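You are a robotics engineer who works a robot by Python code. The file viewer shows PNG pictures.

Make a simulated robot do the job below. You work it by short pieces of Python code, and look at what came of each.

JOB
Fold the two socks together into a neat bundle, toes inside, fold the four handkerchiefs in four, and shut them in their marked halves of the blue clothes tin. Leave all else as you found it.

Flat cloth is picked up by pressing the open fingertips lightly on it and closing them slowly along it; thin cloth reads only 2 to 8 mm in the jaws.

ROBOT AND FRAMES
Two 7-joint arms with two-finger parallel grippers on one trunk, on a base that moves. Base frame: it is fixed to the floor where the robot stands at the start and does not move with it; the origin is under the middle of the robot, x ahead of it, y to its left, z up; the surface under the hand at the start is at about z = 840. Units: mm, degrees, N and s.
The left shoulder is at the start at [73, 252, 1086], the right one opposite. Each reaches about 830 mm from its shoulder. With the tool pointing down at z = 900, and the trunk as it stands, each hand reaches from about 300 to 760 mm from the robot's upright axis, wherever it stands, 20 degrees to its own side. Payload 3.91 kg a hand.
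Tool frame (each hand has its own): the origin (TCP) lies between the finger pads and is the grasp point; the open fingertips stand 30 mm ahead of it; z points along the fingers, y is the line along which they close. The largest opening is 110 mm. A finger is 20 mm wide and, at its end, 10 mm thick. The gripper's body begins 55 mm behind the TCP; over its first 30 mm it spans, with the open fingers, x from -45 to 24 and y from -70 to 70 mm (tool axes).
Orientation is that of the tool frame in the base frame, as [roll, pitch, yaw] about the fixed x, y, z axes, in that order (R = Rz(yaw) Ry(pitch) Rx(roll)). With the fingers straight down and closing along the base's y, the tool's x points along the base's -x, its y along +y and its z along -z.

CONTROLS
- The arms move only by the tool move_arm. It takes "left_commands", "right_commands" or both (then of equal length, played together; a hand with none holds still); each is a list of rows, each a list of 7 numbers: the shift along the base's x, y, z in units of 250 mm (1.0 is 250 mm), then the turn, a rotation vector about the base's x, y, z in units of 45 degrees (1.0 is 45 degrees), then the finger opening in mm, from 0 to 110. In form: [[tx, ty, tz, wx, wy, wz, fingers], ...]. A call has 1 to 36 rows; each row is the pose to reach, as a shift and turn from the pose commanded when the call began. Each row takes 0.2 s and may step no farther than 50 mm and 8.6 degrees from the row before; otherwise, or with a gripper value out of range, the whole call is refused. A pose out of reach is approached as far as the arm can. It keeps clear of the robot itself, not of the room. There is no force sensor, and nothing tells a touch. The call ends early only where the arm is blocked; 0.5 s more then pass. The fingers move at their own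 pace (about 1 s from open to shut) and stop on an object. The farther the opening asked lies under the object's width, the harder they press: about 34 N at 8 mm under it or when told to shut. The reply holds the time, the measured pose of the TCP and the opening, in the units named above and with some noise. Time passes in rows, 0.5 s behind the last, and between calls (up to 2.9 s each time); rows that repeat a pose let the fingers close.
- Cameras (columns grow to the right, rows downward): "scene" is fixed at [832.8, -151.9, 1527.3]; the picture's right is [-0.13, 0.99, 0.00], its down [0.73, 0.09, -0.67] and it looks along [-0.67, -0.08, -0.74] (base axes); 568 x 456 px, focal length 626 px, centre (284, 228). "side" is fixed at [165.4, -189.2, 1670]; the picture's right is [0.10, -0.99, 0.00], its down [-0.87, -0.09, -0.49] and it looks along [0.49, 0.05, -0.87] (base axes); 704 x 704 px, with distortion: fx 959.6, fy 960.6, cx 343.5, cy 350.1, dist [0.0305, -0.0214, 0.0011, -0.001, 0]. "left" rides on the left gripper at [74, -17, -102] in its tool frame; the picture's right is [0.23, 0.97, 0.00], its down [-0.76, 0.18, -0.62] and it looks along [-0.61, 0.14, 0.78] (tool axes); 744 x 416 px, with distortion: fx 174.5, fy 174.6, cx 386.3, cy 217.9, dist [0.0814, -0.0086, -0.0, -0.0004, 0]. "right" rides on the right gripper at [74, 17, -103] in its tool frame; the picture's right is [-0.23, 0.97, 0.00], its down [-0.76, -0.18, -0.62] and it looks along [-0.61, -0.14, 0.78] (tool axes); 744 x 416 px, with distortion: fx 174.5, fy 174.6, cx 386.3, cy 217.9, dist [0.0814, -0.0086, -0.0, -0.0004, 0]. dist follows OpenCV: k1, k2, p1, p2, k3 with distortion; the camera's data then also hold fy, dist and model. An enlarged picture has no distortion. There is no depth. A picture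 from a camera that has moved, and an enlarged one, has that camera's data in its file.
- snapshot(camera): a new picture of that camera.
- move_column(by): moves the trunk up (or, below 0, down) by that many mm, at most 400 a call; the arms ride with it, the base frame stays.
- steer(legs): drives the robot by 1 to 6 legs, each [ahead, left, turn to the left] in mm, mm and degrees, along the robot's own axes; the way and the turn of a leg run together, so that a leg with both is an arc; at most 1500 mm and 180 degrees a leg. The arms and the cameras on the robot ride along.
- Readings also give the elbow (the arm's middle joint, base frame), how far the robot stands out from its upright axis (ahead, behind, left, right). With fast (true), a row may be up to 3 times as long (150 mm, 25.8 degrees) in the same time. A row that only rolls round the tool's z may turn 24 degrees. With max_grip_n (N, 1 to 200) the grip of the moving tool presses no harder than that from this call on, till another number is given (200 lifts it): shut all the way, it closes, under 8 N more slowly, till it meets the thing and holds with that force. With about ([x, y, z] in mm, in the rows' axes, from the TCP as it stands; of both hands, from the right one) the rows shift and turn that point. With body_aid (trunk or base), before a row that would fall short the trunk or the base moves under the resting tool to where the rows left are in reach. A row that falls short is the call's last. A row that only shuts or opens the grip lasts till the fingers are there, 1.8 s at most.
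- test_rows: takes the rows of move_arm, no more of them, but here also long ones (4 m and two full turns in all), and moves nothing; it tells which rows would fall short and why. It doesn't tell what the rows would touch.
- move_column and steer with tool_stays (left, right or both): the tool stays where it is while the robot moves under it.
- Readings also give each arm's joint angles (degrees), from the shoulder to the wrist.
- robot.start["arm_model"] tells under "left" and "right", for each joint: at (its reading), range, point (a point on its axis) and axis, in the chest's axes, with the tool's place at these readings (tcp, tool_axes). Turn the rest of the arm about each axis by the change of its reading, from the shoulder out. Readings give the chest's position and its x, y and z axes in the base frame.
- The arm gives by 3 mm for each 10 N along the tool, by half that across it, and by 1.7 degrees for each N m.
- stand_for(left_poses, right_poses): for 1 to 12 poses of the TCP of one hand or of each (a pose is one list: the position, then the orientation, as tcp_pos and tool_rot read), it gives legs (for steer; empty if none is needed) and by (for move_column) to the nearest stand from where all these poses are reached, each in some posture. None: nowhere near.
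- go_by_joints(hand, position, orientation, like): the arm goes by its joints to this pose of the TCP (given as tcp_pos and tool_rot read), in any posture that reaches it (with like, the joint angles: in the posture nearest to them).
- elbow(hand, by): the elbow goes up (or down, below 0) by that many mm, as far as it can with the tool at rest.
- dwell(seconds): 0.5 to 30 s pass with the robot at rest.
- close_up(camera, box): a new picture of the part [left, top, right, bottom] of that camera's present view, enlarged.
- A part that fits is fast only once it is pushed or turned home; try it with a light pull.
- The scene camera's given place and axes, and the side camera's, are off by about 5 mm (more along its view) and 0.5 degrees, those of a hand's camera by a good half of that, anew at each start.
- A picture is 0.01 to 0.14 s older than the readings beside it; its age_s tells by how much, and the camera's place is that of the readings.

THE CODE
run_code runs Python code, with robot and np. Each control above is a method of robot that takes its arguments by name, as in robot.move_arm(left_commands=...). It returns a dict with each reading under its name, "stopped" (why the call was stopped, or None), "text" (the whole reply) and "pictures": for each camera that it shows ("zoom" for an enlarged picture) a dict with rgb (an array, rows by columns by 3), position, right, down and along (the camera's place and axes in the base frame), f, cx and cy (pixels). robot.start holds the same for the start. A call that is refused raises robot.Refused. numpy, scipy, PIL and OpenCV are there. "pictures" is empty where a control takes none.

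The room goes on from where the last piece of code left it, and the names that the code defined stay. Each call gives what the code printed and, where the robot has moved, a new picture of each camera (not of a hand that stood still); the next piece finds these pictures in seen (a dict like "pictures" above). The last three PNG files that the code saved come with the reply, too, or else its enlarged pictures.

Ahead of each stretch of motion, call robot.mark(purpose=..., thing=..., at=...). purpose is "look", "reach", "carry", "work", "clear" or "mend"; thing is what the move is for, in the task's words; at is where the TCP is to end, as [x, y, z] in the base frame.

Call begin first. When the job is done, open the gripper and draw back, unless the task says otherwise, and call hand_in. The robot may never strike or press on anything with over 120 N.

Request:
begin()

```text
The code runs in /workdir/runs/start0.
time_s: 0.0
left_tcp_pos: [426.3, -55.3, 1128.8]
left_tool_rot: [-180.0, 0.4, -179.9]
left_grip_width: 110.0
left_joint angles: [136.0, -0.7, -66.3, 82.2, 102.8, -114.6, 88.9]
left_elbow: [391.0, 221.1, 1184.9]
right_tcp_pos: [294.1, -406.5, 1135.2]
right_tool_rot: [-179.9, 0.4, 179.6]
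right_grip_width: 110.0
right_joint angles: [57.0, 118.1, 5.8, 122.9, 130.4, -101.7, 32.4]
right_elbow: [28.9, -544.0, 1241.9]
trunk travel left (down, up): [-350.0, 164.0]
robot x, y, heading: [-1.0, -1.0, 0.5]
stands out: [480.0, 310.0, 320.0, 620.0]
chest position: [56.3, -0.1, 1096.4]
chest axes: [[0.8595, 0.0, -0.5112], [0.0, 1.0, 0.0], [0.5112, 0.0, 0.8595]]
at 0 s; pictures: scene, right, left, side
```

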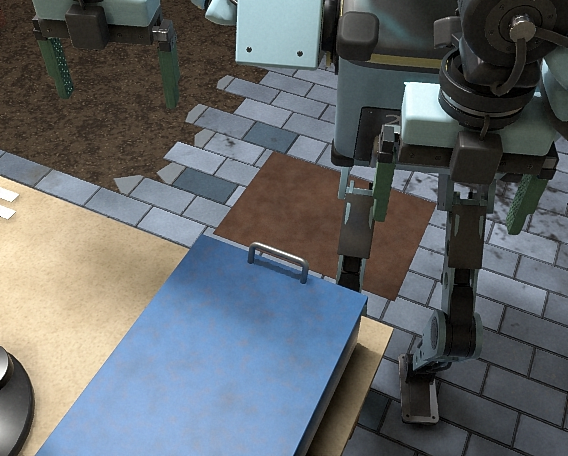

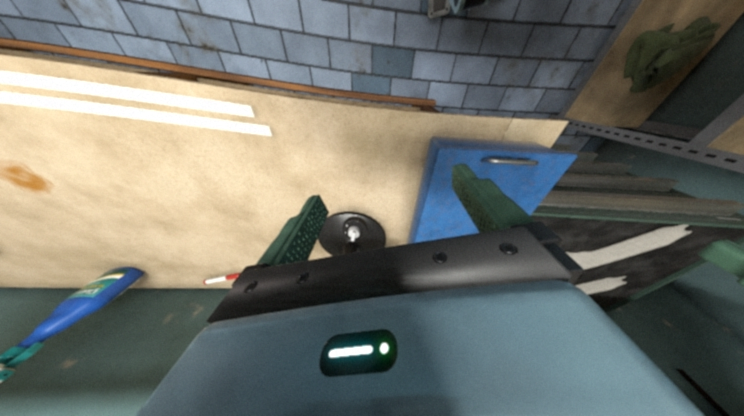

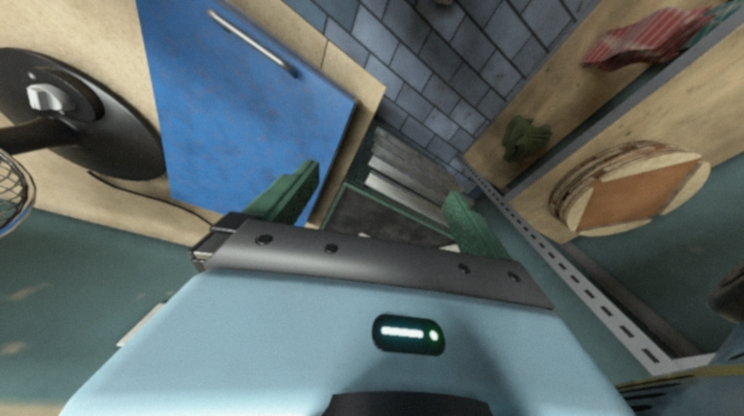

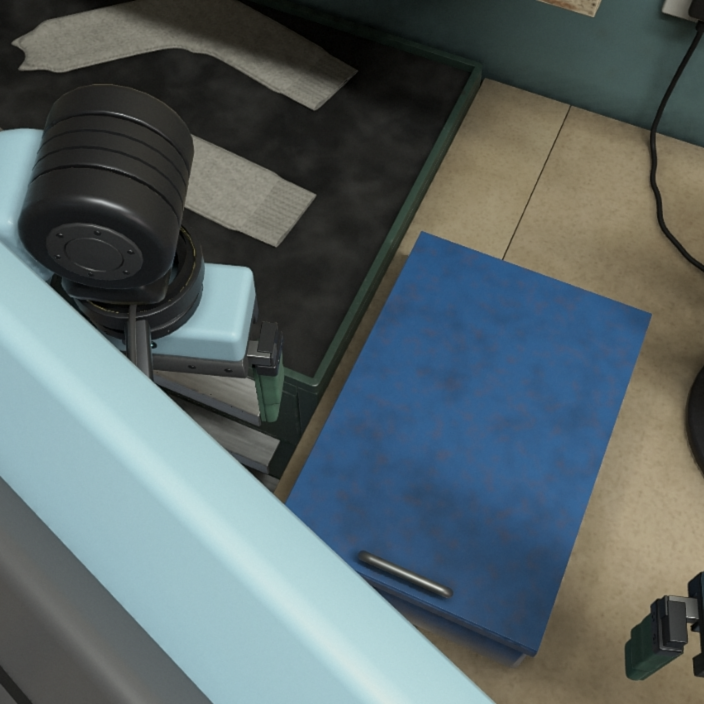

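```python
import json
from PIL import Image
print(robot.start.keys())
for k,v in robot.start.items():
    if k!='pictures': print(k, v)
for c,p in robot.start['pictures'].items():
    print(c, {k:(v if k!='rgb' else v.shape) for k,v in p.items()})
print([m for m in dir(robot) if not m.startswith('_')])
```

```text
dict_keys(['stopped', 'text', 'time_s', 'left_tcp_pos', 'left_tool_rot', 'left_grip_width', 'left_joint angles', 'left_elbow', 'right_tcp_pos', 'right_tool_rot', 'right_grip_width', 'right_joint angles', 'right_elbow', 'trunk travel left (down, up)', 'robot x, y, heading', 'stands out', 'chest position', 'chest axes', 'pictures', 'arm_model'])
stopped None
text time_s: 0.0
left_tcp_pos: [426.3, -55.3, 1128.8]
left_tool_rot: [-180.0, 0.4, -179.9]
left_grip_width: 110.0
left_joint angles: [136.0, -0.7, -66.3, 82.2, 102.8, -114.6, 88.9]
left_elbow: [391.0, 221.1, 1184.9]
right_tcp_pos: [294.1, -406.5, 1135.2]
right_tool_rot: [-179.9, 0.4, 179.6]
right_grip_width: 110.0
right_joint angles: [57.0, 118.1, 5.8, 122.9, 130.4, -101.7, 32.4]
right_elbow: [28.9, -544.0, 1241.9]
trunk travel left (down, up): [-350.0, 164.0]
robot x, y, heading: [-1.0, -1.0, 0.5]
stands out: [480.0, 310.0, 320.0, 620.0]
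chest position: [56.3, -0.1, 1096.4]
chest axes: [[0.8595, 0.0, -0.5112], [0.0, 1.0, 0.0], [0.5112, 0.0, 0.8595]]
time_s 0.0
left_tcp_pos [426.3, -55.3, 1128.8]
left_tool_rot [-180.0, 0.4, -179.9]
left_grip_width 110.0
left_joint angles [136.0, -0.7, -66.3, 82.2, 102.8, -114.6, 88.9]
left_elbow [391.0, 221.1, 1184.9]
right_tcp_pos [294.1, -406.5, 1135.2]
right_tool_rot [-179.9, 0.4, 179.6]
right_grip_width 110.0
right_joint angles [57.0, 118.1, 5.8, 122.9, 130.4, -101.7, 32.4]
right_elbow [28.9, -544.0, 1241.9]
trunk travel left (down, up) [-350.0, 164.0]
robot x, y, heading [-1.0, -1.0, 0.5]
stands out [480.0, 310.0, 320.0, 620.0]
chest position [56.3, -0.1, 1096.4]
chest axes [[0.8595, 0.0, -0.5112], [0.0, 1.0, 0.0], [0.5112, 0.0, 0.8595]]
arm_model {'left': {'at': [135.95, -0.68, -66.35, 82.17, 102.76, -114.6, 88.85], 'range': [[-66.0, 170.0], [-23.0, 147.0], [-147.0, 147.0], [2.0, 144.0], [-164.0, 164.0], [-115.0, 115.0], [-172.0, 172.0]], 'point': [[20.0, 182.0, 0.0], [20.0, 252.0, 0.0], [89.4, 250.8, 71.8], [242.5, 220.6, 247.3], [244.9, 134.6, 303.6], [203.4, -55.3, 380.1], [231.8, -55.3, 333.1]], 'axis': [[0.0, -1.0, 0.0], [-0.7188, 0.0, 0.6953], [-0.6952, 0.0119, -0.7187], [0.6551, -0.4011, -0.6403], [0.1985, 0.909, -0.3664], [-0.8557, -0.0216, -0.517], [-0.5172, 0.0001, 0.8559]], 'slides': [False, False, False, False, False, False, False], 'tcp': [301.7, -55.3, 217.5], 'tool_axes': [[-0.8559, -0.0016, -0.5172], [-0.0014, 1.0, -0.0009], [0.5172, -0.0001, -0.8559]]}, 'right': {'at': [57.03, 118.14, 5.8, 122.91, 130.36, -101.72, 32.37], 'range': [[-66.0, 170.0], [-23.0, 147.0], [-147.0, 147.0], [2.0, 144.0], [-164.0, 164.0], [-115.0, 115.0], [-172.0, 172.0]], 'point': [[20.0, -182.0, 0.0], [20.0, -252.0, 0.0], [-19.5, -340.0, 25.6], [-97.7, -544.0, 111.9], [-40.4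, -514.4, 191.9], [86.3, -406.0, 317.7], [114.8, -406.1, 270.6]], 'axis': [[0.0, -1.0, 0.0], [-0.5442, 0.0, -0.8389], [-0.3957, -0.8818, 0.2567], [-0.791, 0.4692, 0.3926], [0.6067, 0.5191, 0.602], [0.4523, -0.8482, 0.2756], [0.5168, -0.0026, -0.8561]], 'slides': [False, False, False, False, False, False, False], 'tcp': [184.5, -406.5, 155.1], 'tool_axes': [[-0.8561, 0.0069, -0.5168], [0.0072, 1.0, 0.0014], [0.5168, -0.0026, -0.8561]]}}
scene {'position': array([ 832.8, -151.9, 1527.3]), 'right': array([-0.1257,  0.9921,  0.    ]), 'down': array([ 0.7334,  0.0929, -0.6734]), 'along': array([-0.6681, -0.0846, -0.7392]), 'f': 626.4, 'cx': 284.0, 'cy': 228.0, 'age_s': 0.053, 'rgb': (456, 568, 3)}
right {'position': array([ 219.4, -388. , 1236.7]), 'right': array([ 2.340e-01,  9.723e-01, -6.000e-04]), 'down': array([ 0.7569, -0.1818,  0.6277]), 'along': array([ 0.6102, -0.1474, -0.7785]), 'f': 174.5, 'cx': 386.3, 'cy': 217.9, 'fy': 174.6, 'dist': array([ 0.0814, -0.0086, -0.    , -0.0004,  0.    ]), 'model': 'radial', 'age_s': 0.047, 'rgb': (416, 744, 3)}
left {'position': array([ 353.3,  -72.5, 1229.4]), 'right': array([-2.286e-01,  9.736e-01, -8.000e-04]), 'down': array([0.7577, 0.1785, 0.6276]), 'along': array([ 0.6111,  0.1428, -0.7785]), 'f': 174.5, 'cx': 386.3, 'cy': 217.9, 'fy': 174.6, 'dist': array([ 0.0814, -0.0086, -0.    , -0.0004,  0.    ]), 'model': 'radial', 'age_s': 0.053, 'rgb': (416, 744, 3)}
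side {'position': array([ 165.4, -189.2, 1670. ]), 'right': array([ 0.1044, -0.9945,  0.    ]), 'down': array([-0.8672, -0.091 , -0.4896]), 'along': array([ 0.487 ,  0.0511, -0.8719]), 'f': 959.6, 'cx': 343.5, 'cy': 350.1, 'fy': 960.6, 'dist': array([ 0.0305, -0.0214,  0.0011, -0.001 ,  0.    ]), 'model': 'radial', 'age_s': 0.036, 'rgb': (704, 704, 3)}
['Refused', 'start']
at 0 s; pictures: none, as the robot has not moved
```

```python
import cv2, os
def save(name, rgb, s=1):
    im=Image.fromarray(np.asarray(rgb).astype(np.uint8))
    if s!=1: im=im.resize((int(im.width*s),int(im.height*s)),Image.LANCZOS)
    im.save(name)
r=robot.close_up(camera='left',box=[372,0,744,300]); print(r['text']); print({k:(v if k!='rgb' else v.shape) for k,v in r['pictures']['zoom'].items()})
save('a.png',r['pictures']['zoom']['rgb'])
r=robot.close_up(camera='right',box=[450,0,744,330]); save('b.png',r['pictures']['zoom']['rgb'])
r=robot.close_up(camera='side',box=[0,0,500,400]); save('c.png',r['pictures']['zoom']['rgb'])
```

```text
1.49 times; it has an f, cx and cy of its own
{'position': array([ 353.3,  -72.5, 1229.4]), 'right': array([-2.286e-01,  9.736e-01, -8.000e-04]), 'down': array([0.7577, 0.1785, 0.6276]), 'along': array([ 0.6111,  0.1428, -0.7785]), 'f': 259.8, 'cx': 210.8, 'cy': 296.8, 'age_s': 0.053, 'rgb': (417, 744, 3)}
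at 0 s; pictures: a.png, b.png, c.png
```

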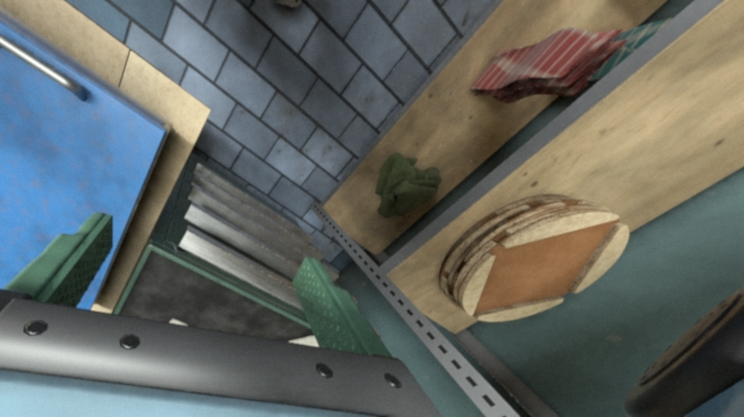

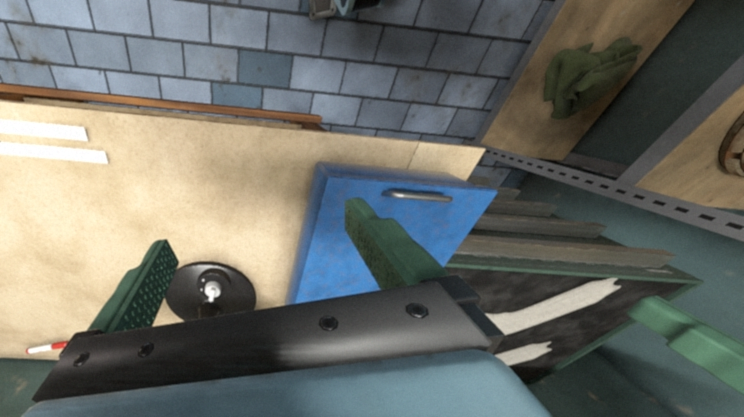

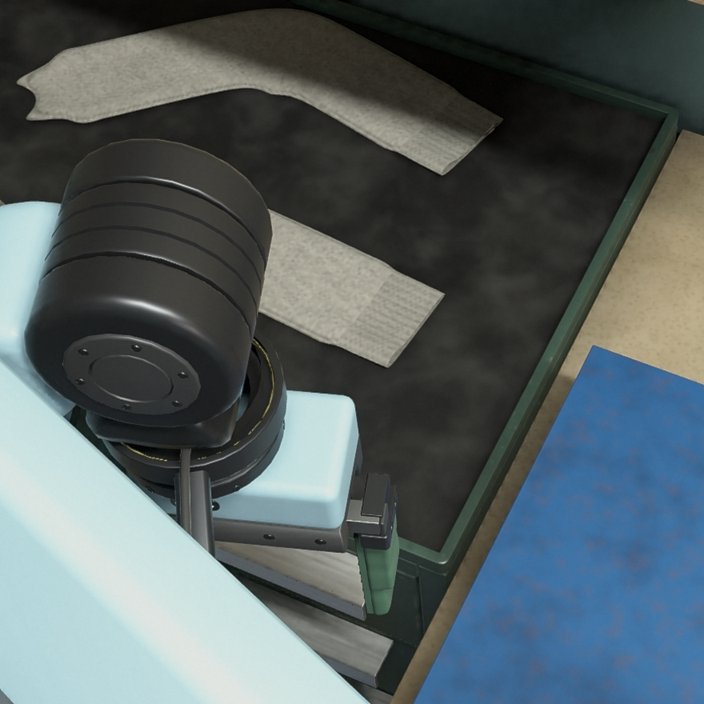

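```python
r=robot.close_up(camera='left',box=[530,120,730,260]); save('a.png',r['pictures']['zoom']['rgb'])
r=robot.close_up(camera='left',box=[560,0,744,120]); save('b.png',r['pictures']['zoom']['rgb'])
r=robot.close_up(camera='right',box=[0,20,330,400]); save('c.png',r['pictures']['zoom']['rgb'])
```

```text
at 0 s; pictures: a.png, b.png, c.png
```

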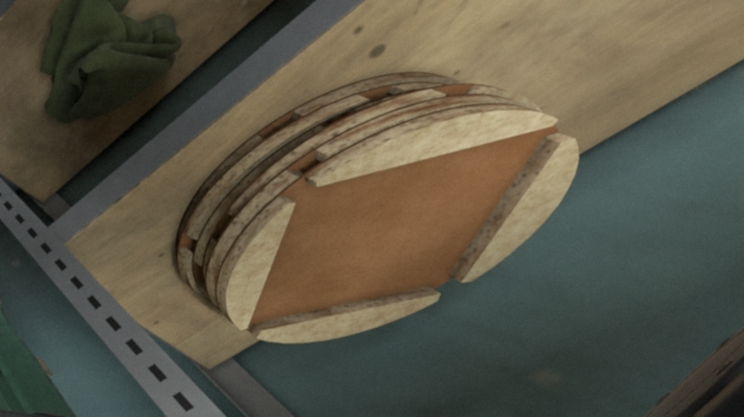

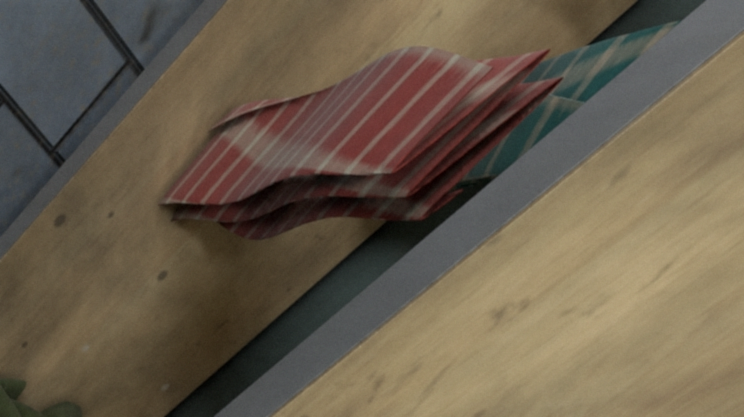

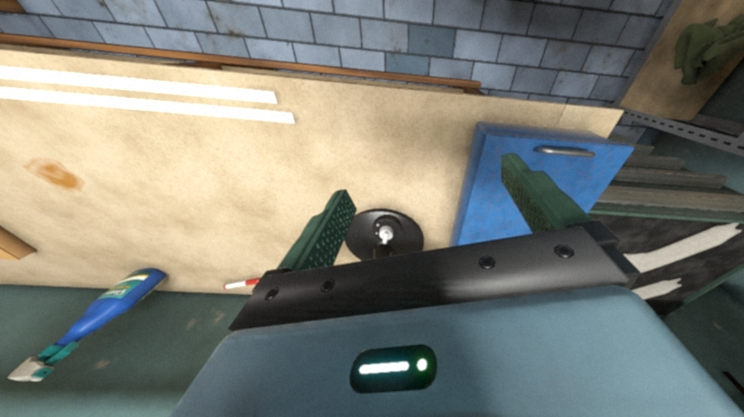

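```python
def ray(p,u,v):
    fx=p['f']; fy=p.get('fy',p['f'])
    if 'dist' in p and p['dist'] is not None:
        K=np.array([[fx,0,p['cx']],[0,fy,p['cy']],[0,0,1.]])
        xy=cv2.undistortPointsIter(np.array([[[u,v]]],float),K,np.array(p['dist'],float),None,None,(3,100,1e-9))[0,0]
    else: xy=np.array([(u-p['cx'])/fx,(v-p['cy'])/fy])
    d=xy[0]*np.array(p['right'])+xy[1]*np.array(p['down'])+np.array(p['along'])
    return np.array(p['position'],float), d/np.linalg.norm(d)
def onz(p,u,v,z):
    o,d=ray(p,u,v); return o+d*(z-o[2])/d[2]
def proj(p,X):
    X=np.atleast_2d(np.asarray(X,float))-np.array(p['position'])
    x=X@np.array(p['right']); y=X@np.array(p['down']); z=X@np.array(p['along'])
    a=x/z;b=y/z
    if 'dist' in p and p['dist'] is not None:
        k1,k2,p1,p2,k3=p['dist']; r2=a*a+b*b; c=1+k1*r2+k2*r2*r2+k3*r2**3
        a,b=a*c+2*p1*a*b+p2*(r2+2*a*a), b*c+p1*(r2+2*b*b)+2*p2*a*b
    out=np.stack([p['cx']+p['f']*a,p['cy']+p.get('fy',p['f'])*b],-1)
    return out
def tri(obs):
    A=np.zeros((3,3));b=np.zeros(3);R=[]
    for p,u,v in obs:
        o,d=ray(p,u,v);M=np.eye(3)-np.outer(d,d);A+=M;b+=M@o;R.append((o,M))
    X=np.linalg.solve(A,b)
    return X.round(1),[round(float(np.linalg.norm(M@(X-o))),1) for o,M in R]
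P0=robot.start['pictures']
np.set_printoptions(suppress=True,precision=1,linewidth=160)
sc,sd,L,R_=P0['scene'],P0['side'],P0['left'],P0['right']
print('lid front right',tri([(sc,203,235),(sd,537,653),(R_,432,139)]))
print('lid front left',tri([(sc,368,294),(L,356,101),(R_,577,153)]))
print('handle r',tri([(sc,251,246),(sd,448,592)]),'l',tri([(sc,305,264),(sd,364,556)]))
print('table corner',tri([(sc,393,327),(L,385,86),(R_,569,121)]))
for z in (900,920):
  print(z,[onz(sd,u,v,z) for u,v in [(421,232),(652,314),(537,653)]])
for z in (840,800,760):
  print(z,[onz(sd,u,v,z) for u,v in [(357,71),(316,110),(12,43),(316,195),(277,247),(479,65),(316,388)]])
print('cab corner',tri([(sd,316,388),(L,345,184)]))
print('table back', onz(sd,486,78,840), onz(sd,703,147,840))
```

```text
lid front right (array([ 324.5, -323.9,  930.1]), [6.0, 12.9, 12.9])
lid front left (array([ 393.8, -110.2,  935.8]), [3.8, 4.1, 6.3])
handle r (array([ 362.9, -247.8,  970.7]), [2.5, 2.5]) l (array([ 382.7, -183.3,  971.7]), [1.5, 1.5])
table corner (array([374.6, -71.7, 848.8]), [2.9, 2.3, 5.0])
900 [array([ 736.5, -206.3,  900. ]), array([ 664.4, -427.9,  900. ]), array([ 342.4, -322.3,  900. ])]
920 [array([ 721.7, -205.9,  920. ]), array([ 651.5, -421.7,  920. ]), array([ 337.8, -318.9,  920. ])]
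840 [array([1007., -117.,  840.]), array([941., -76., 840.]), array([1008.1,  299.3,  840. ]), array([818.6, -90.5, 840. ]), array([745.7, -57.8, 840. ]), array([1031.7, -260.2,  840. ]), array([ 584.3, -118.4,  840. ])]
800 [array([1047.6, -113.6,  800. ]), array([978.4, -70.6, 800. ]), array([1048.7,  322.8,  800. ]), array([850.1, -85.8, 800. ]), array([773.6, -51.4, 800. ]), array([1073.5, -263.6,  800. ]), array([ 604.5, -115. ,  800. ])]
760 [array([1088.1, -110.1,  760. ]), array([1015.8,  -65.1,  760. ]), array([1089.3,  346.4,  760. ]), array([881.6, -81. , 760. ]), array([801.6, -45.1, 760. ]), array([1115.2, -267. ,  760. ]), array([ 624.7, -111.6,  760. ])]
cab corner (array([ 570.7, -121.2,  859.4]), [3.6, 3.6])
table back [1011.6 -269.2  840. ] [ 930.8 -514.3  840. ]
at 0 s; pictures: none, as the robot has not moved
```

```python
def ortho(p,z,xr,yr,s=1.0,grid=100,name=None):
    # top-down: up = +x, left = +y
    xs=np.arange(xr[1],xr[0],-1/s); ys=np.arange(yr[1],yr[0],-1/s)
    Y,X=np.meshgrid(ys,xs)
    Pn=np.stack([X.ravel(),Y.ravel(),np.full(X.size,z)],-1)
    uv=proj(p,Pn)
    rel=Pn-np.array(p['position']); zz=rel@np.array(p['along'])
    rr=np.hypot(rel@np.array(p['right']),rel@np.array(p['down']))/np.maximum(zz,1e-6)
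    uv[(zz<=0)|(rr>2.5)]=-100
    im=cv2.remap(np.ascontiguousarray(p['rgb']),uv[:,0].reshape(X.shape).astype(np.float32),uv[:,1].reshape(X.shape).astype(np.float32),cv2.INTER_CUBIC)
    if grid:
        ov=im.copy()
        for x in np.arange(np.ceil(xr[0]/grid)*grid,xr[1],grid):
            r=int(round((xr[1]-x)*s)); cv2.line(ov,(0,r),(im.shape[1],r),(255,255,0),1)
        for y in np.arange(np.ceil(yr[0]/grid)*grid,yr[1],grid):
            c=int(round((yr[1]-y)*s)); cv2.line(ov,(c,0),(c,im.shape[0]),(255,255,0),1)
        im=cv2.addWeighted(ov,0.3,im,0.7,0)
        for x in np.arange(np.ceil(xr[0]/grid)*grid,xr[1],grid):
            r=int(round((xr[1]-x)*s)); cv2.putText(im,str(int(x)),(2,r-2),0,0.4,(255,255,0),1)
        for y in np.arange(np.ceil(yr[0]/grid)*grid,yr[1],grid):
            c=int(round((yr[1]-y)*s)); cv2.putText(im,str(int(y)),(c+2,12),0,0.4,(255,255,0),1)
    if name: save(name,im)
    return im
ortho(R_,840,(-500,1200),(-1700,800),0.45,200,'a.png')
ortho(L,840,(-500,1200),(-900,1400),0.45,200,'b.png')
ortho(sd,845,(250,1200),(-600,400),1,100,'c.png');
```

```text
at 0 s; pictures: a.png, b.png, c.png
```

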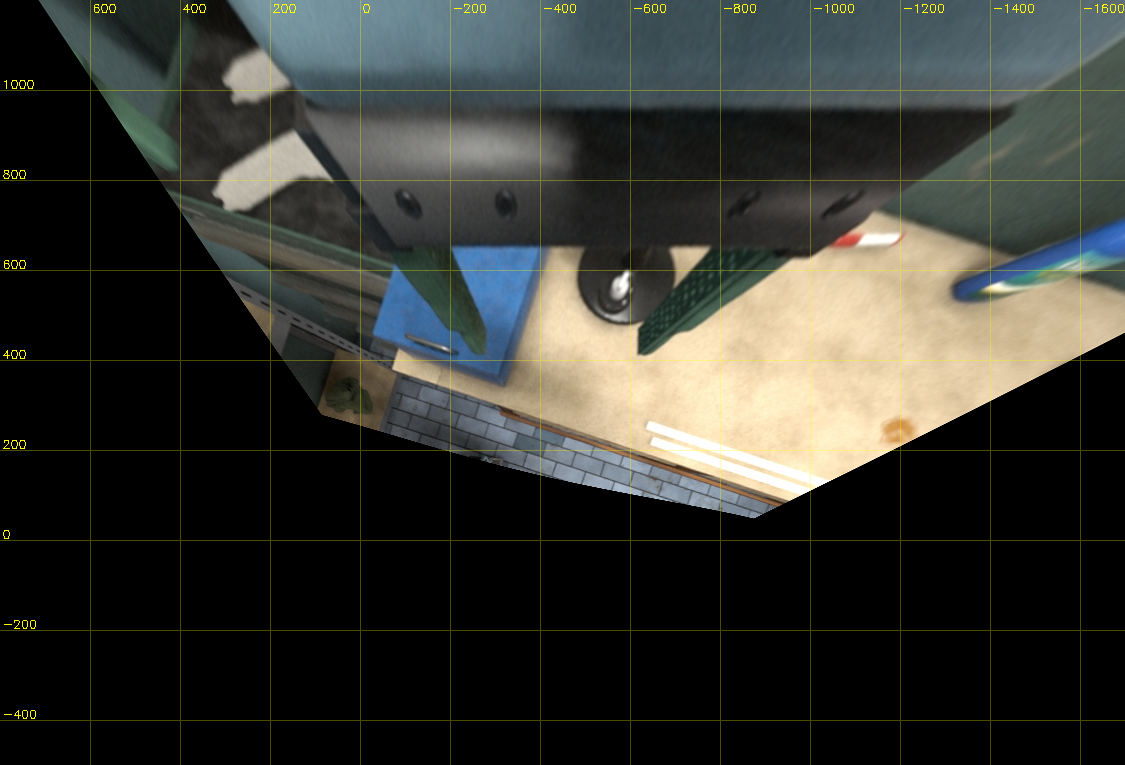

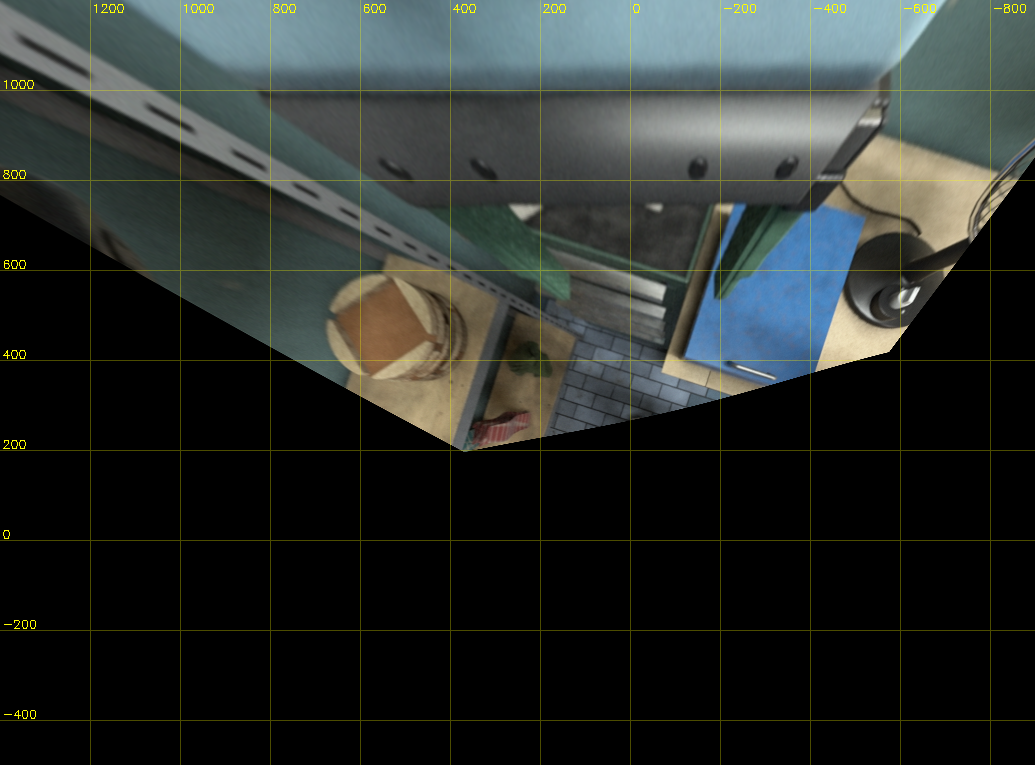

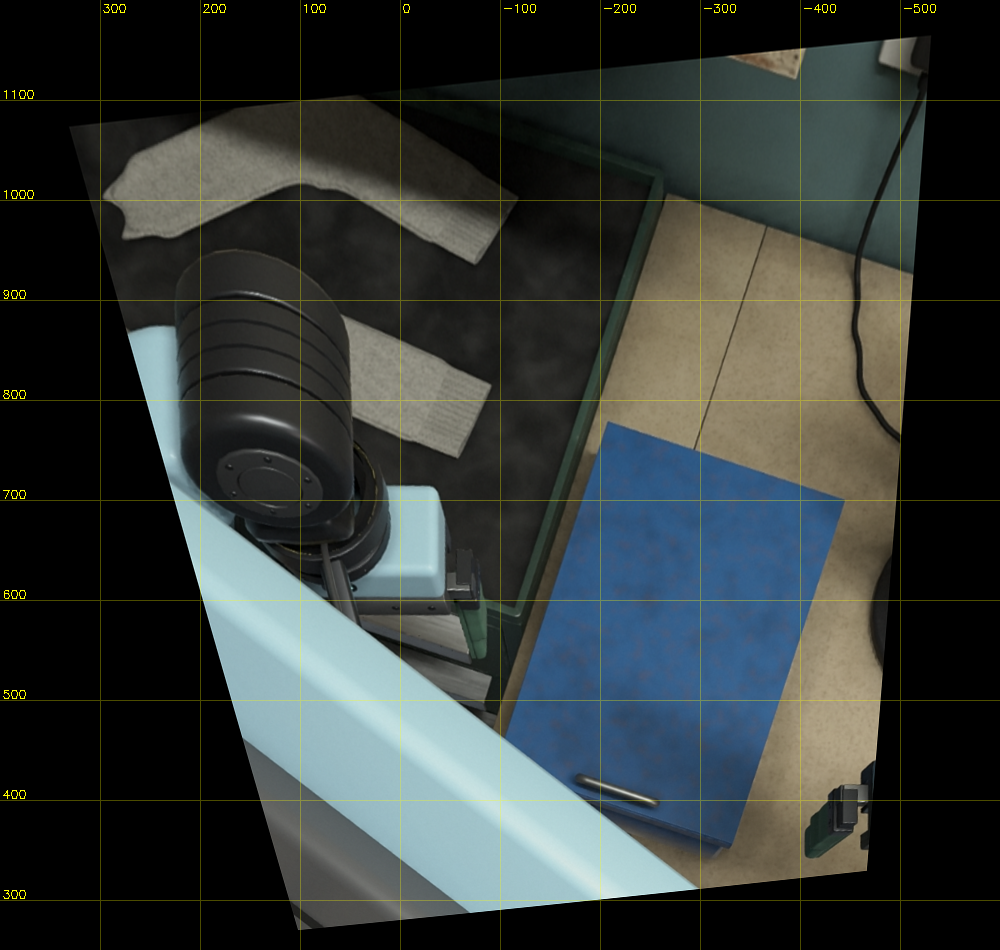

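```python
r=robot.close_up(camera='scene',box=[190,210,410,456]); save('a.png',r['pictures']['zoom']['rgb'],1.5)
r=robot.close_up(camera='side',box=[380,170,704,400]); save('b.png',r['pictures']['zoom']['rgb'])
r=robot.close_up(camera='side',box=[320,490,600,704]); save('c.png',r['pictures']['zoom']['rgb'])
```

```text
at 0 s; pictures: a.png, b.png, c.png
```

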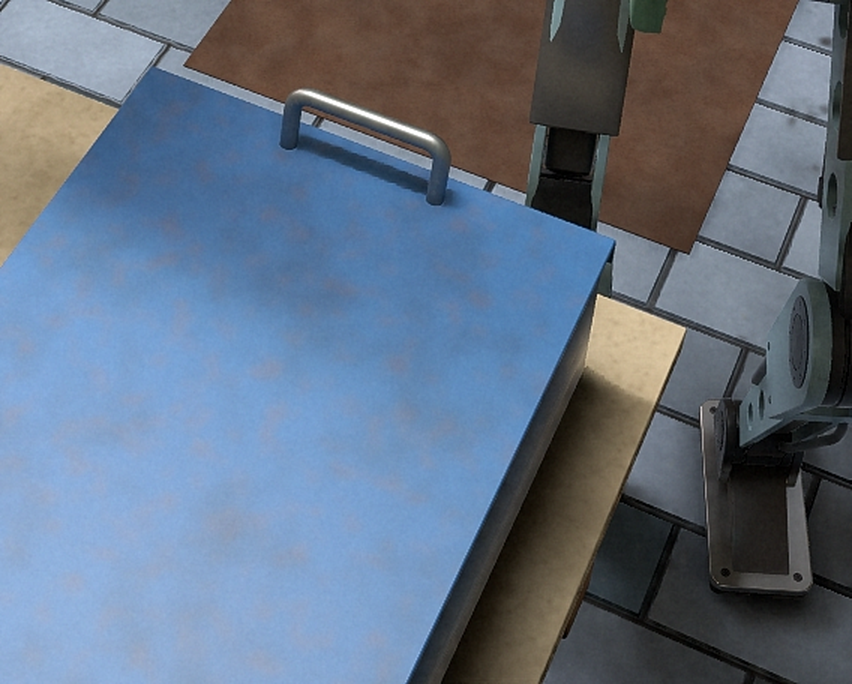

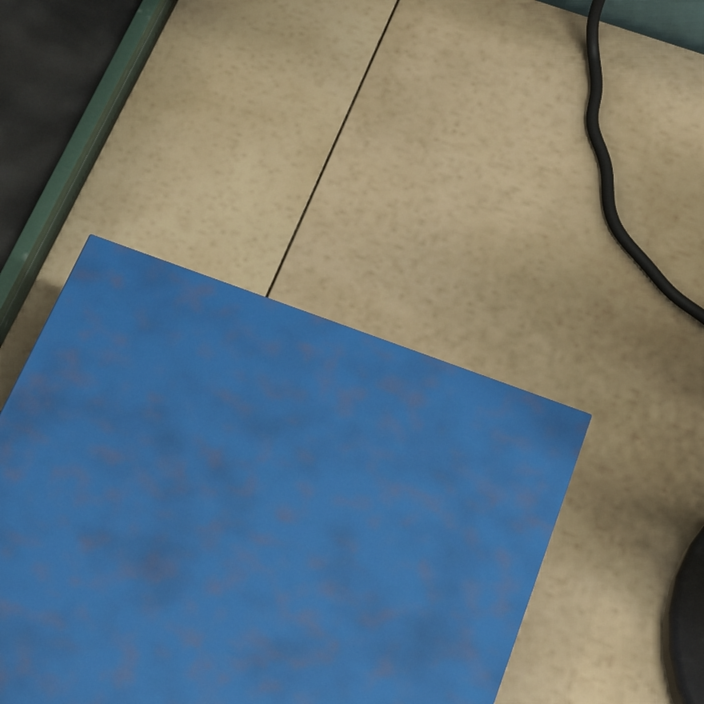

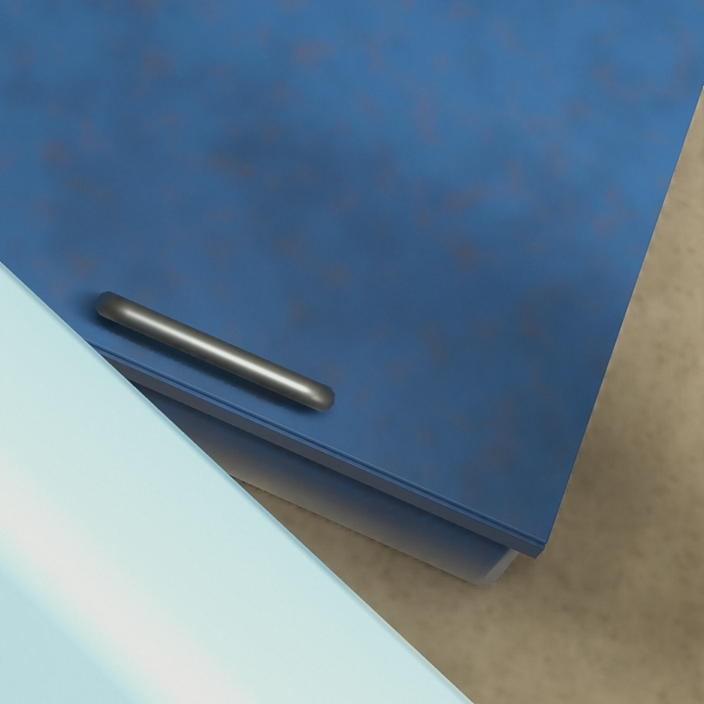

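```python
r=robot.close_up(camera='left',box=[270,60,420,240]); save('a.png',r['pictures']['zoom']['rgb'],1.3)
r=robot.close_up(camera='right',box=[395,110,590,250]); save('b.png',r['pictures']['zoom']['rgb'],1.3)
r=robot.close_up(camera='left',box=[0,20,260,416]); save('c.png',r['pictures']['zoom']['rgb'],1.3)
```

```text
at 0 s; pictures: a.png, b.png, c.png
```

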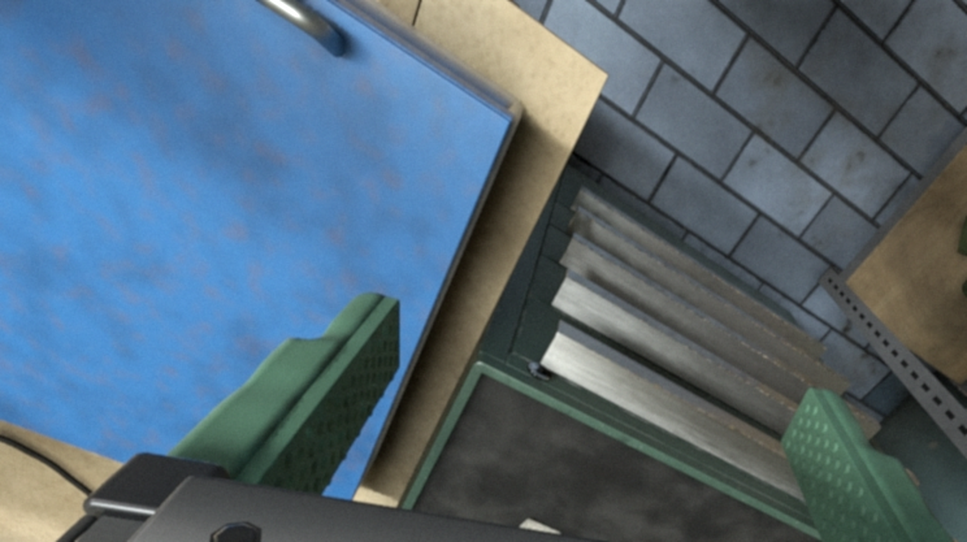

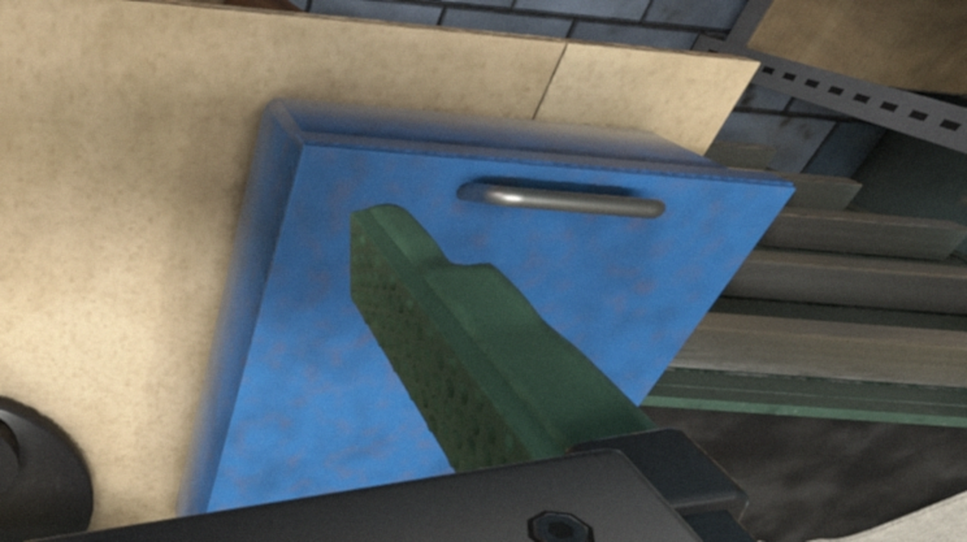

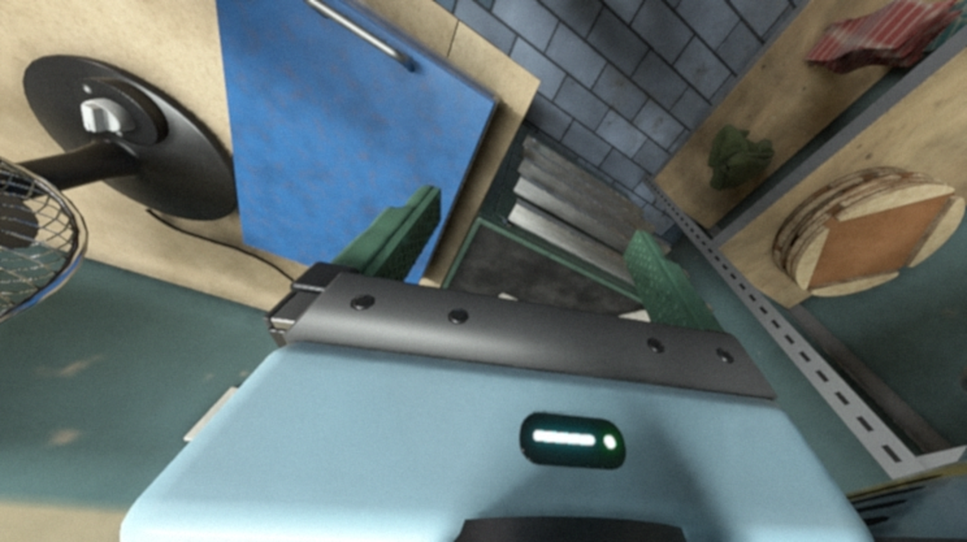

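```python
def zoom(cam,box,name=None,s=1):
    r=robot.close_up(camera=cam,box=list(map(int,box))); p=r['pictures']['zoom']
    if name: save(name,p['rgb'],s)
    return p
zs=zoom('scene',[190,210,410,456]); zb=zoom('side',[380,170,704,400]); zf=zoom('side',[320,490,600,704])
zl=zoom('left',[270,60,420,240]); zr=zoom('right',[395,110,590,250]); zl2=zoom('left',[0,20,260,416])
print('FR',tri([(zs,155/1.5,68/1.5),(zf,547,541),(zr,303/1.3,145/1.3)]),tri([(zs,155/1.5,68/1.5),(zf,547,541)]))
print('FL',tri([(zs,615/1.5,240/1.5),(zl,510/1.3,120/1.3),(zr,795/1.3,186/1.3)]))
print('hR',tri([(zs,298/1.5,98/1.5),(zf,320,396),(zr,490/1.3,197/1.3)]),tri([(zs,298/1.5,98/1.5),(zf,320,396)]))
print('hL',tri([(zs,440/1.5,148/1.5),(zf,110,304),(zr,655/1.3,209/1.3)]),tri([(zs,440/1.5,148/1.5),(zf,110,304)]))
print('hRfoot',tri([(zs,289/1.5,145/1.5),(zr,468/1.3,191/1.3)]),'hLfoot',tri([(zs,435/1.5,200/1.5),(zl,338/1.3,48/1.3)]))
print('table corner',tri([(zs,686/1.5,328/1.5),(zl,607/1.3,75/1.3),(zr,760/1.3,62/1.3)]))
for z in (930,940,945):
    a,b,c=onz(zb,90,235,z),onz(zb,592,415,z),onz(zf,547,541,z)
    print(z,a,b,c,np.linalg.norm(a-b),np.linalg.norm(b-c),np.degrees(np.arctan2(*(b-c)[1::-1])),np.degrees(np.arctan2(*(a-b)[1::-1])))
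print('shelf low corner',tri([(zl,843/1.3,282/1.3),(zr,745/1.3,48/1.3)]))
print('shelf foot',onz(zl,822/1.3,280/1.3,0),onz(zr,697/1.3,43/1.3,0))
print('fan base',onz(zl2,130/1.3,135/1.3,845),onz(R_,352,236,845))
```

```text
FR (array([ 331.4, -319.7,  942.5]), [3.1, 5.1, 5.9]) (array([ 333.3, -315.7,  948.7]), [1.1, 1.1])
FL (array([ 396.9, -110.8,  937.4]), [3.0, 3.1, 5.5])
hR (array([ 361.3, -249.8,  964.3]), [4.7, 5.4, 7.3]) (array([ 362.3, -245.8,  971.9]), [1.1, 1.1])
hL (array([ 381.9, -185.7,  965.9]), [4.0, 5.1, 6.0]) (array([ 382.7, -183.1,  973.3]), [1.6, 1.6])
hRfoot (array([ 365.7, -254.1,  942.1]), [2.9, 2.9]) hLfoot (array([ 385. , -183.5,  939.2]), [2.6, 2.6])
table corner (array([375.5, -70.6, 847. ]), [3.2, 2.4, 5.3])
930 [ 715.1 -205.9  930. ] [ 645.  -418.8  930. ] [ 337.5 -317.8  930. ] 224.19347022229704 323.6057025857657 -18.191048238987676 71.77203827475485
940 [ 707.7 -205.7  940. ] [ 638.5 -415.7  940. ] [ 335.2 -316.1  940. ] 221.16382873280656 319.23265255082293 -18.191048238987683 71.77203827475486
945 [ 704.  -205.6  945. ] [ 635.2 -414.2  945. ] [ 334.  -315.2  945. ] 219.64900798806136 317.0461275333515 -18.19104823898769 71.77203827475485
shelf low corner (array([636.2, 467.6, 139. ]), [6.2, 6.2])
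shelf foot [672.6 491.5   0. ] [669.3 496.    0. ]
fan base [ 554.8 -584.7  845. ] [ 572.1 -583.7  845. ]
at 0 s; pictures: 017_zoom.png, 018_zoom.png, 019_zoom.png
```

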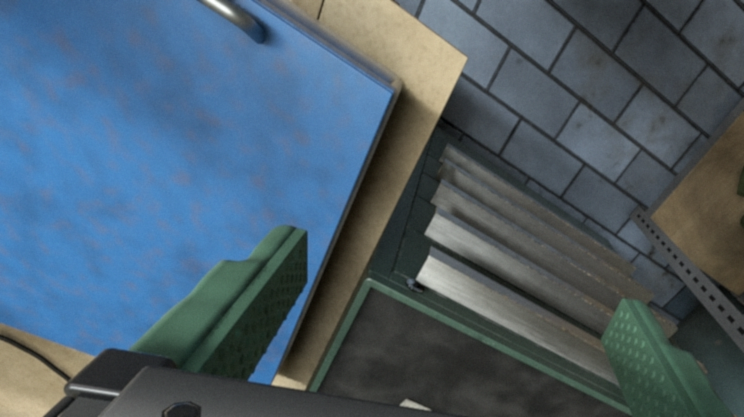

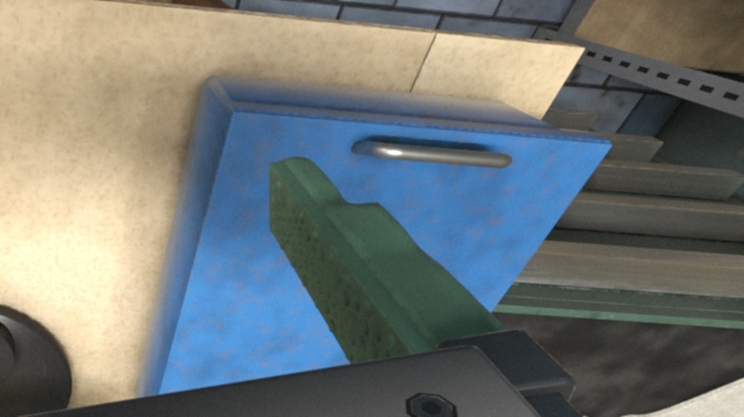

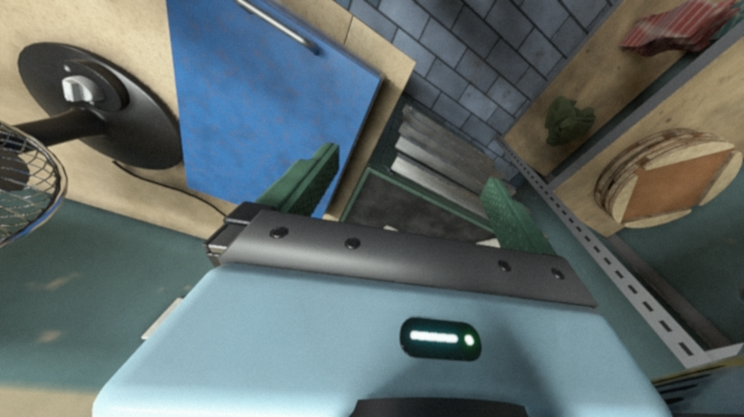

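```python
from scipy.spatial.transform import Rotation as Rot, Slerp
TH=np.radians(-18.2)
U=np.array([np.cos(TH),np.sin(TH),0]);V=np.array([-np.sin(TH),np.cos(TH),0]);Z=np.array([0,0,1.])
def W(u,v,z): return u*U+v*V+z*Z
def uvz(X): X=np.asarray(X,float); return np.stack([X@U,X@V,X[...,2]],-1)
def Rrpy(r): return Rot.from_euler('xyz',r,degrees=True)
def rpy(R): return R.as_euler('xyz',degrees=True)
R0=Rrpy([180,0,180])
def Rz(a): return Rot.from_rotvec(Z*np.radians(a))
def Rax(ax,a): ax=np.asarray(ax,float); return Rot.from_rotvec(ax/np.linalg.norm(ax)*np.radians(a))
def Rdown(a): return Rz(a-18.2)*R0   # a: yaw relative to the room axes; 0 = closing along v, camera towards robot
ST={}
def sync(r,hands=('left','right')):
    for h in hands:
        ST[h]=[np.array(r[h+'_tcp_pos'],float),Rrpy(r[h+'_tool_rot']),ST[h][2] if h in ST else r[h+'_grip_width']]
sync(robot.start); LAST=robot.start
def row(h,p,R,g):
    p0,Ra,_=ST[h]
    return list(map(float,np.r_[(np.asarray(p)-p0)/250,np.degrees((R*Ra.inv()).as_rotvec())/45,g]))
def test(h,poses):
    rows=[row(h,p,R,ST[h][2]) for p,R in poses]
    r=robot.test_rows(**{h+'_commands':rows}); print(r['text']); return r
HB=np.array([372.,-216,968]); print(uvz(HB), uvz([[705,-206,942],[637,-415,942],[334,-316,942],[397,-110,942]]))
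HINGE=np.array([733.,uvz(HB)[1],938])
def lidpt(phi,b=None):
    b=uvz(HB) if b is None else b
    d=b-HINGE; c,s=np.cos(np.radians(phi)),np.sin(np.radians(phi))
    return W(HINGE[0]+d[0]*c+d[2]*s,b[1],HINGE[2]-d[0]*s+d[2]*c)
for a in (90,-90):
    poses=[(HB+[0,0,80],Rdown(a))]+[(lidpt(f)+[0,0,15],Rdown(a)) for f in range(0,111,15)]
    test('right',poses)
    print(robot.stand_for(right_poses=[list(map(float,np.r_[p,rpy(R)])) for p,R in poses])['text'])
```

```text
[420.9 -89.  968. ] [[ 734.1   24.5  942. ]
 [ 734.8 -195.3  942. ]
 [ 416.  -195.9  942. ]
 [ 411.5   19.5  942. ]]
right hand would fall short: row 6, 7, 8, 9 (row 6: joint 2, 6 at its end (1 is at the shoulder); short by 15.0 mm and 0.0 degrees; no clear posture reaches the last pose from here; it does with the base 200.0 mm ahead and 0.0 to the left and the trunk moved by 150.0; with body_aid the robot looks for a place from which the rows are in reach)
legs: [[300.0, 225.0, 0.0], [0.0, 0.0, 30.0]]
by: 100.0
right hand would fall short: row 6, 7, 8, 9 (row 6: joint 2, 6 at its end (1 is at the shoulder); short by 15.0 mm and 0.0 degrees; no clear posture reaches the last pose from here; it does with the base 200.0 mm ahead and 0.0 to the left and the trunk moved by 150.0; with body_aid the robot looks for a place from which the rows are in reach)
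legs: [[300.0, 225.0, 0.0], [0.0, 0.0, 30.0]]
by: 100.0
at 0 s; pictures: scene, side
```

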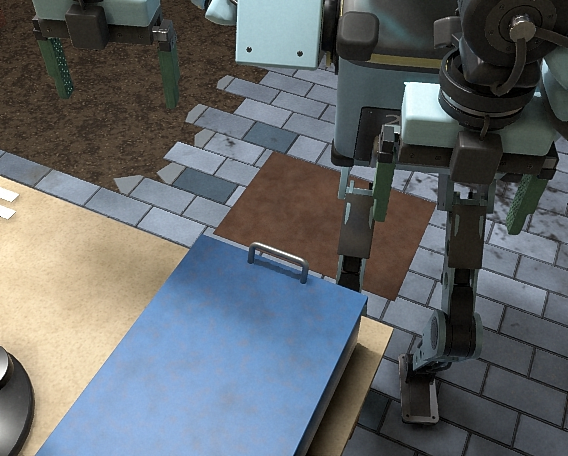

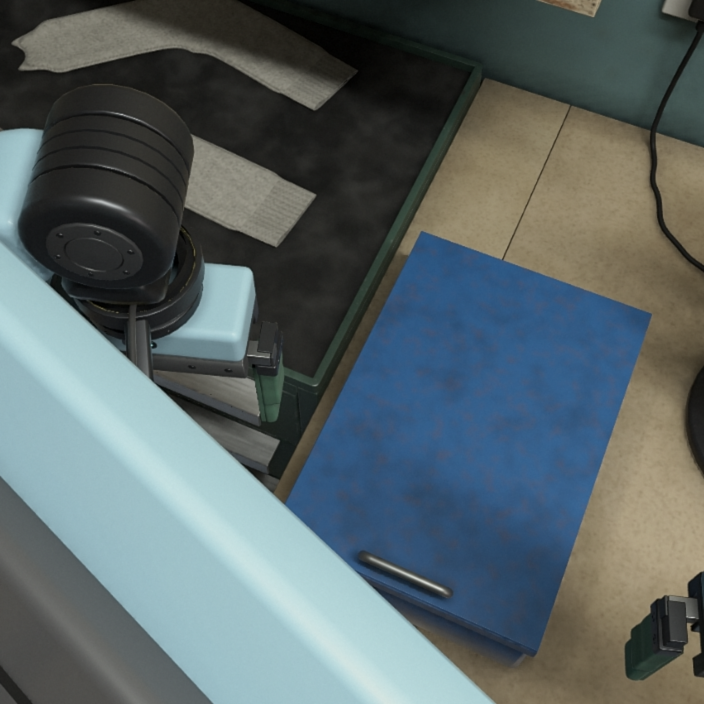

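```python
from scipy.optimize import least_squares
AM=robot.start['arm_model']
def fk(h,q,chest=None):
    m=AM[h]; Rm=np.eye(3); t=np.zeros(3); pts=[]
    for i in range(7):
        p=np.array(m['point'][i]); ax=np.array(m['axis'][i]); ax=ax/np.linalg.norm(ax)
        pts.append(Rm@p+t)
        Ri=Rot.from_rotvec(ax*np.radians(q[i]-m['at'][i])).as_matrix()
        t=Rm@(p-Ri@p)+t; Rm=Rm@Ri
    P=Rm@np.array(m['tcp'])+t; A=Rm@np.array(m['tool_axes']).T
    pts=np.array(pts)
    if chest is not None:
        c,C=chest; P=C@P+c; A=C@A; pts=pts@C.T+c
    return P,A,pts
def chest_of(r): return np.array(r['chest position']),np.array(r['chest axes']).T
for h in ('left','right'):
    P,A,pts=fk(h,LAST[h+'_joint angles'],chest_of(LAST)); print(P,rpy(Rot.from_matrix(A)));print(pts)
print('foot',[onz(sc,u,v,20) for u,v in [(402,422),(439,423),(400,355),(430,355)]])
print('mat',[uvz(onz(sc,u,v,0)) for u,v in [(274,151),(435,203),(394,301),(214,233)]])
# shelf post: vertical line through (660,485)
for z in (0,139,400,600,800,1000,1100,1200,1300): print(z,proj(L,[[655,480,z]]),proj(R_,[[655,480,z]]))
zoom('left',[560,200,744,416],'a.png',1.3);
```

```text
[ 426.3  -55.6 1129.6] [-180.     0.4 -179.9]
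[[  73.5  181.9 1086.2]
 [  73.5  251.9 1086.2]
 [ 169.8  250.7 1112.5]
 [ 391.   220.4 1185.3]
 [ 421.7  134.4 1232.5]
 [ 424.9  -55.5 1319.6]
 [ 425.3  -55.5 1264.7]]
[ 294.3 -406.4 1135.2] [-179.9    0.3  179.6]
[[  73.5 -182.1 1086.2]
 [  73.5 -252.1 1086.2]
 [  52.7 -340.1 1128.3]
 [  29.7 -544.2 1242.4]
 [ 119.9 -514.6 1281.8]
 [ 293.1 -406.2 1325.2]
 [ 293.5 -406.2 1270.1]]
foot [array([93.8, 56.5, 20. ]), array([ 84.7, 149.6,  20. ]), array([-101.3,   51.1,   20. ]), array([-111.6,  132.9,   20. ])]
mat [array([-751.7, -681. ,    0. ]), array([-744.6,  -64.2,    0. ]), array([-293. ,  -58.7,    0. ]), array([-299.8, -678.9,    0. ])]
0 [[454.9 152.9]] [[547.5 114.9]]
139 [[461.6 160.6]] [[566.5 119.3]]
400 [[478.6 179.9]] [[618.3 131.2]]
600 [[498.3 201.7]] [[684.1 146.2]]
800 [[529.7 235.6]] [[795.8 173.6]]
1000 [[588.2 296.9]] [[928.7 231.3]]
1100 [[640.9 351.6]] [[562. 234.]]
1200 [[724.8 441.1]] [[-5302.3  -677.5]]
1300 [[811.7 555.6]] [[-209302.7  -46725.7]]
at 0 s; pictures: a.png
```

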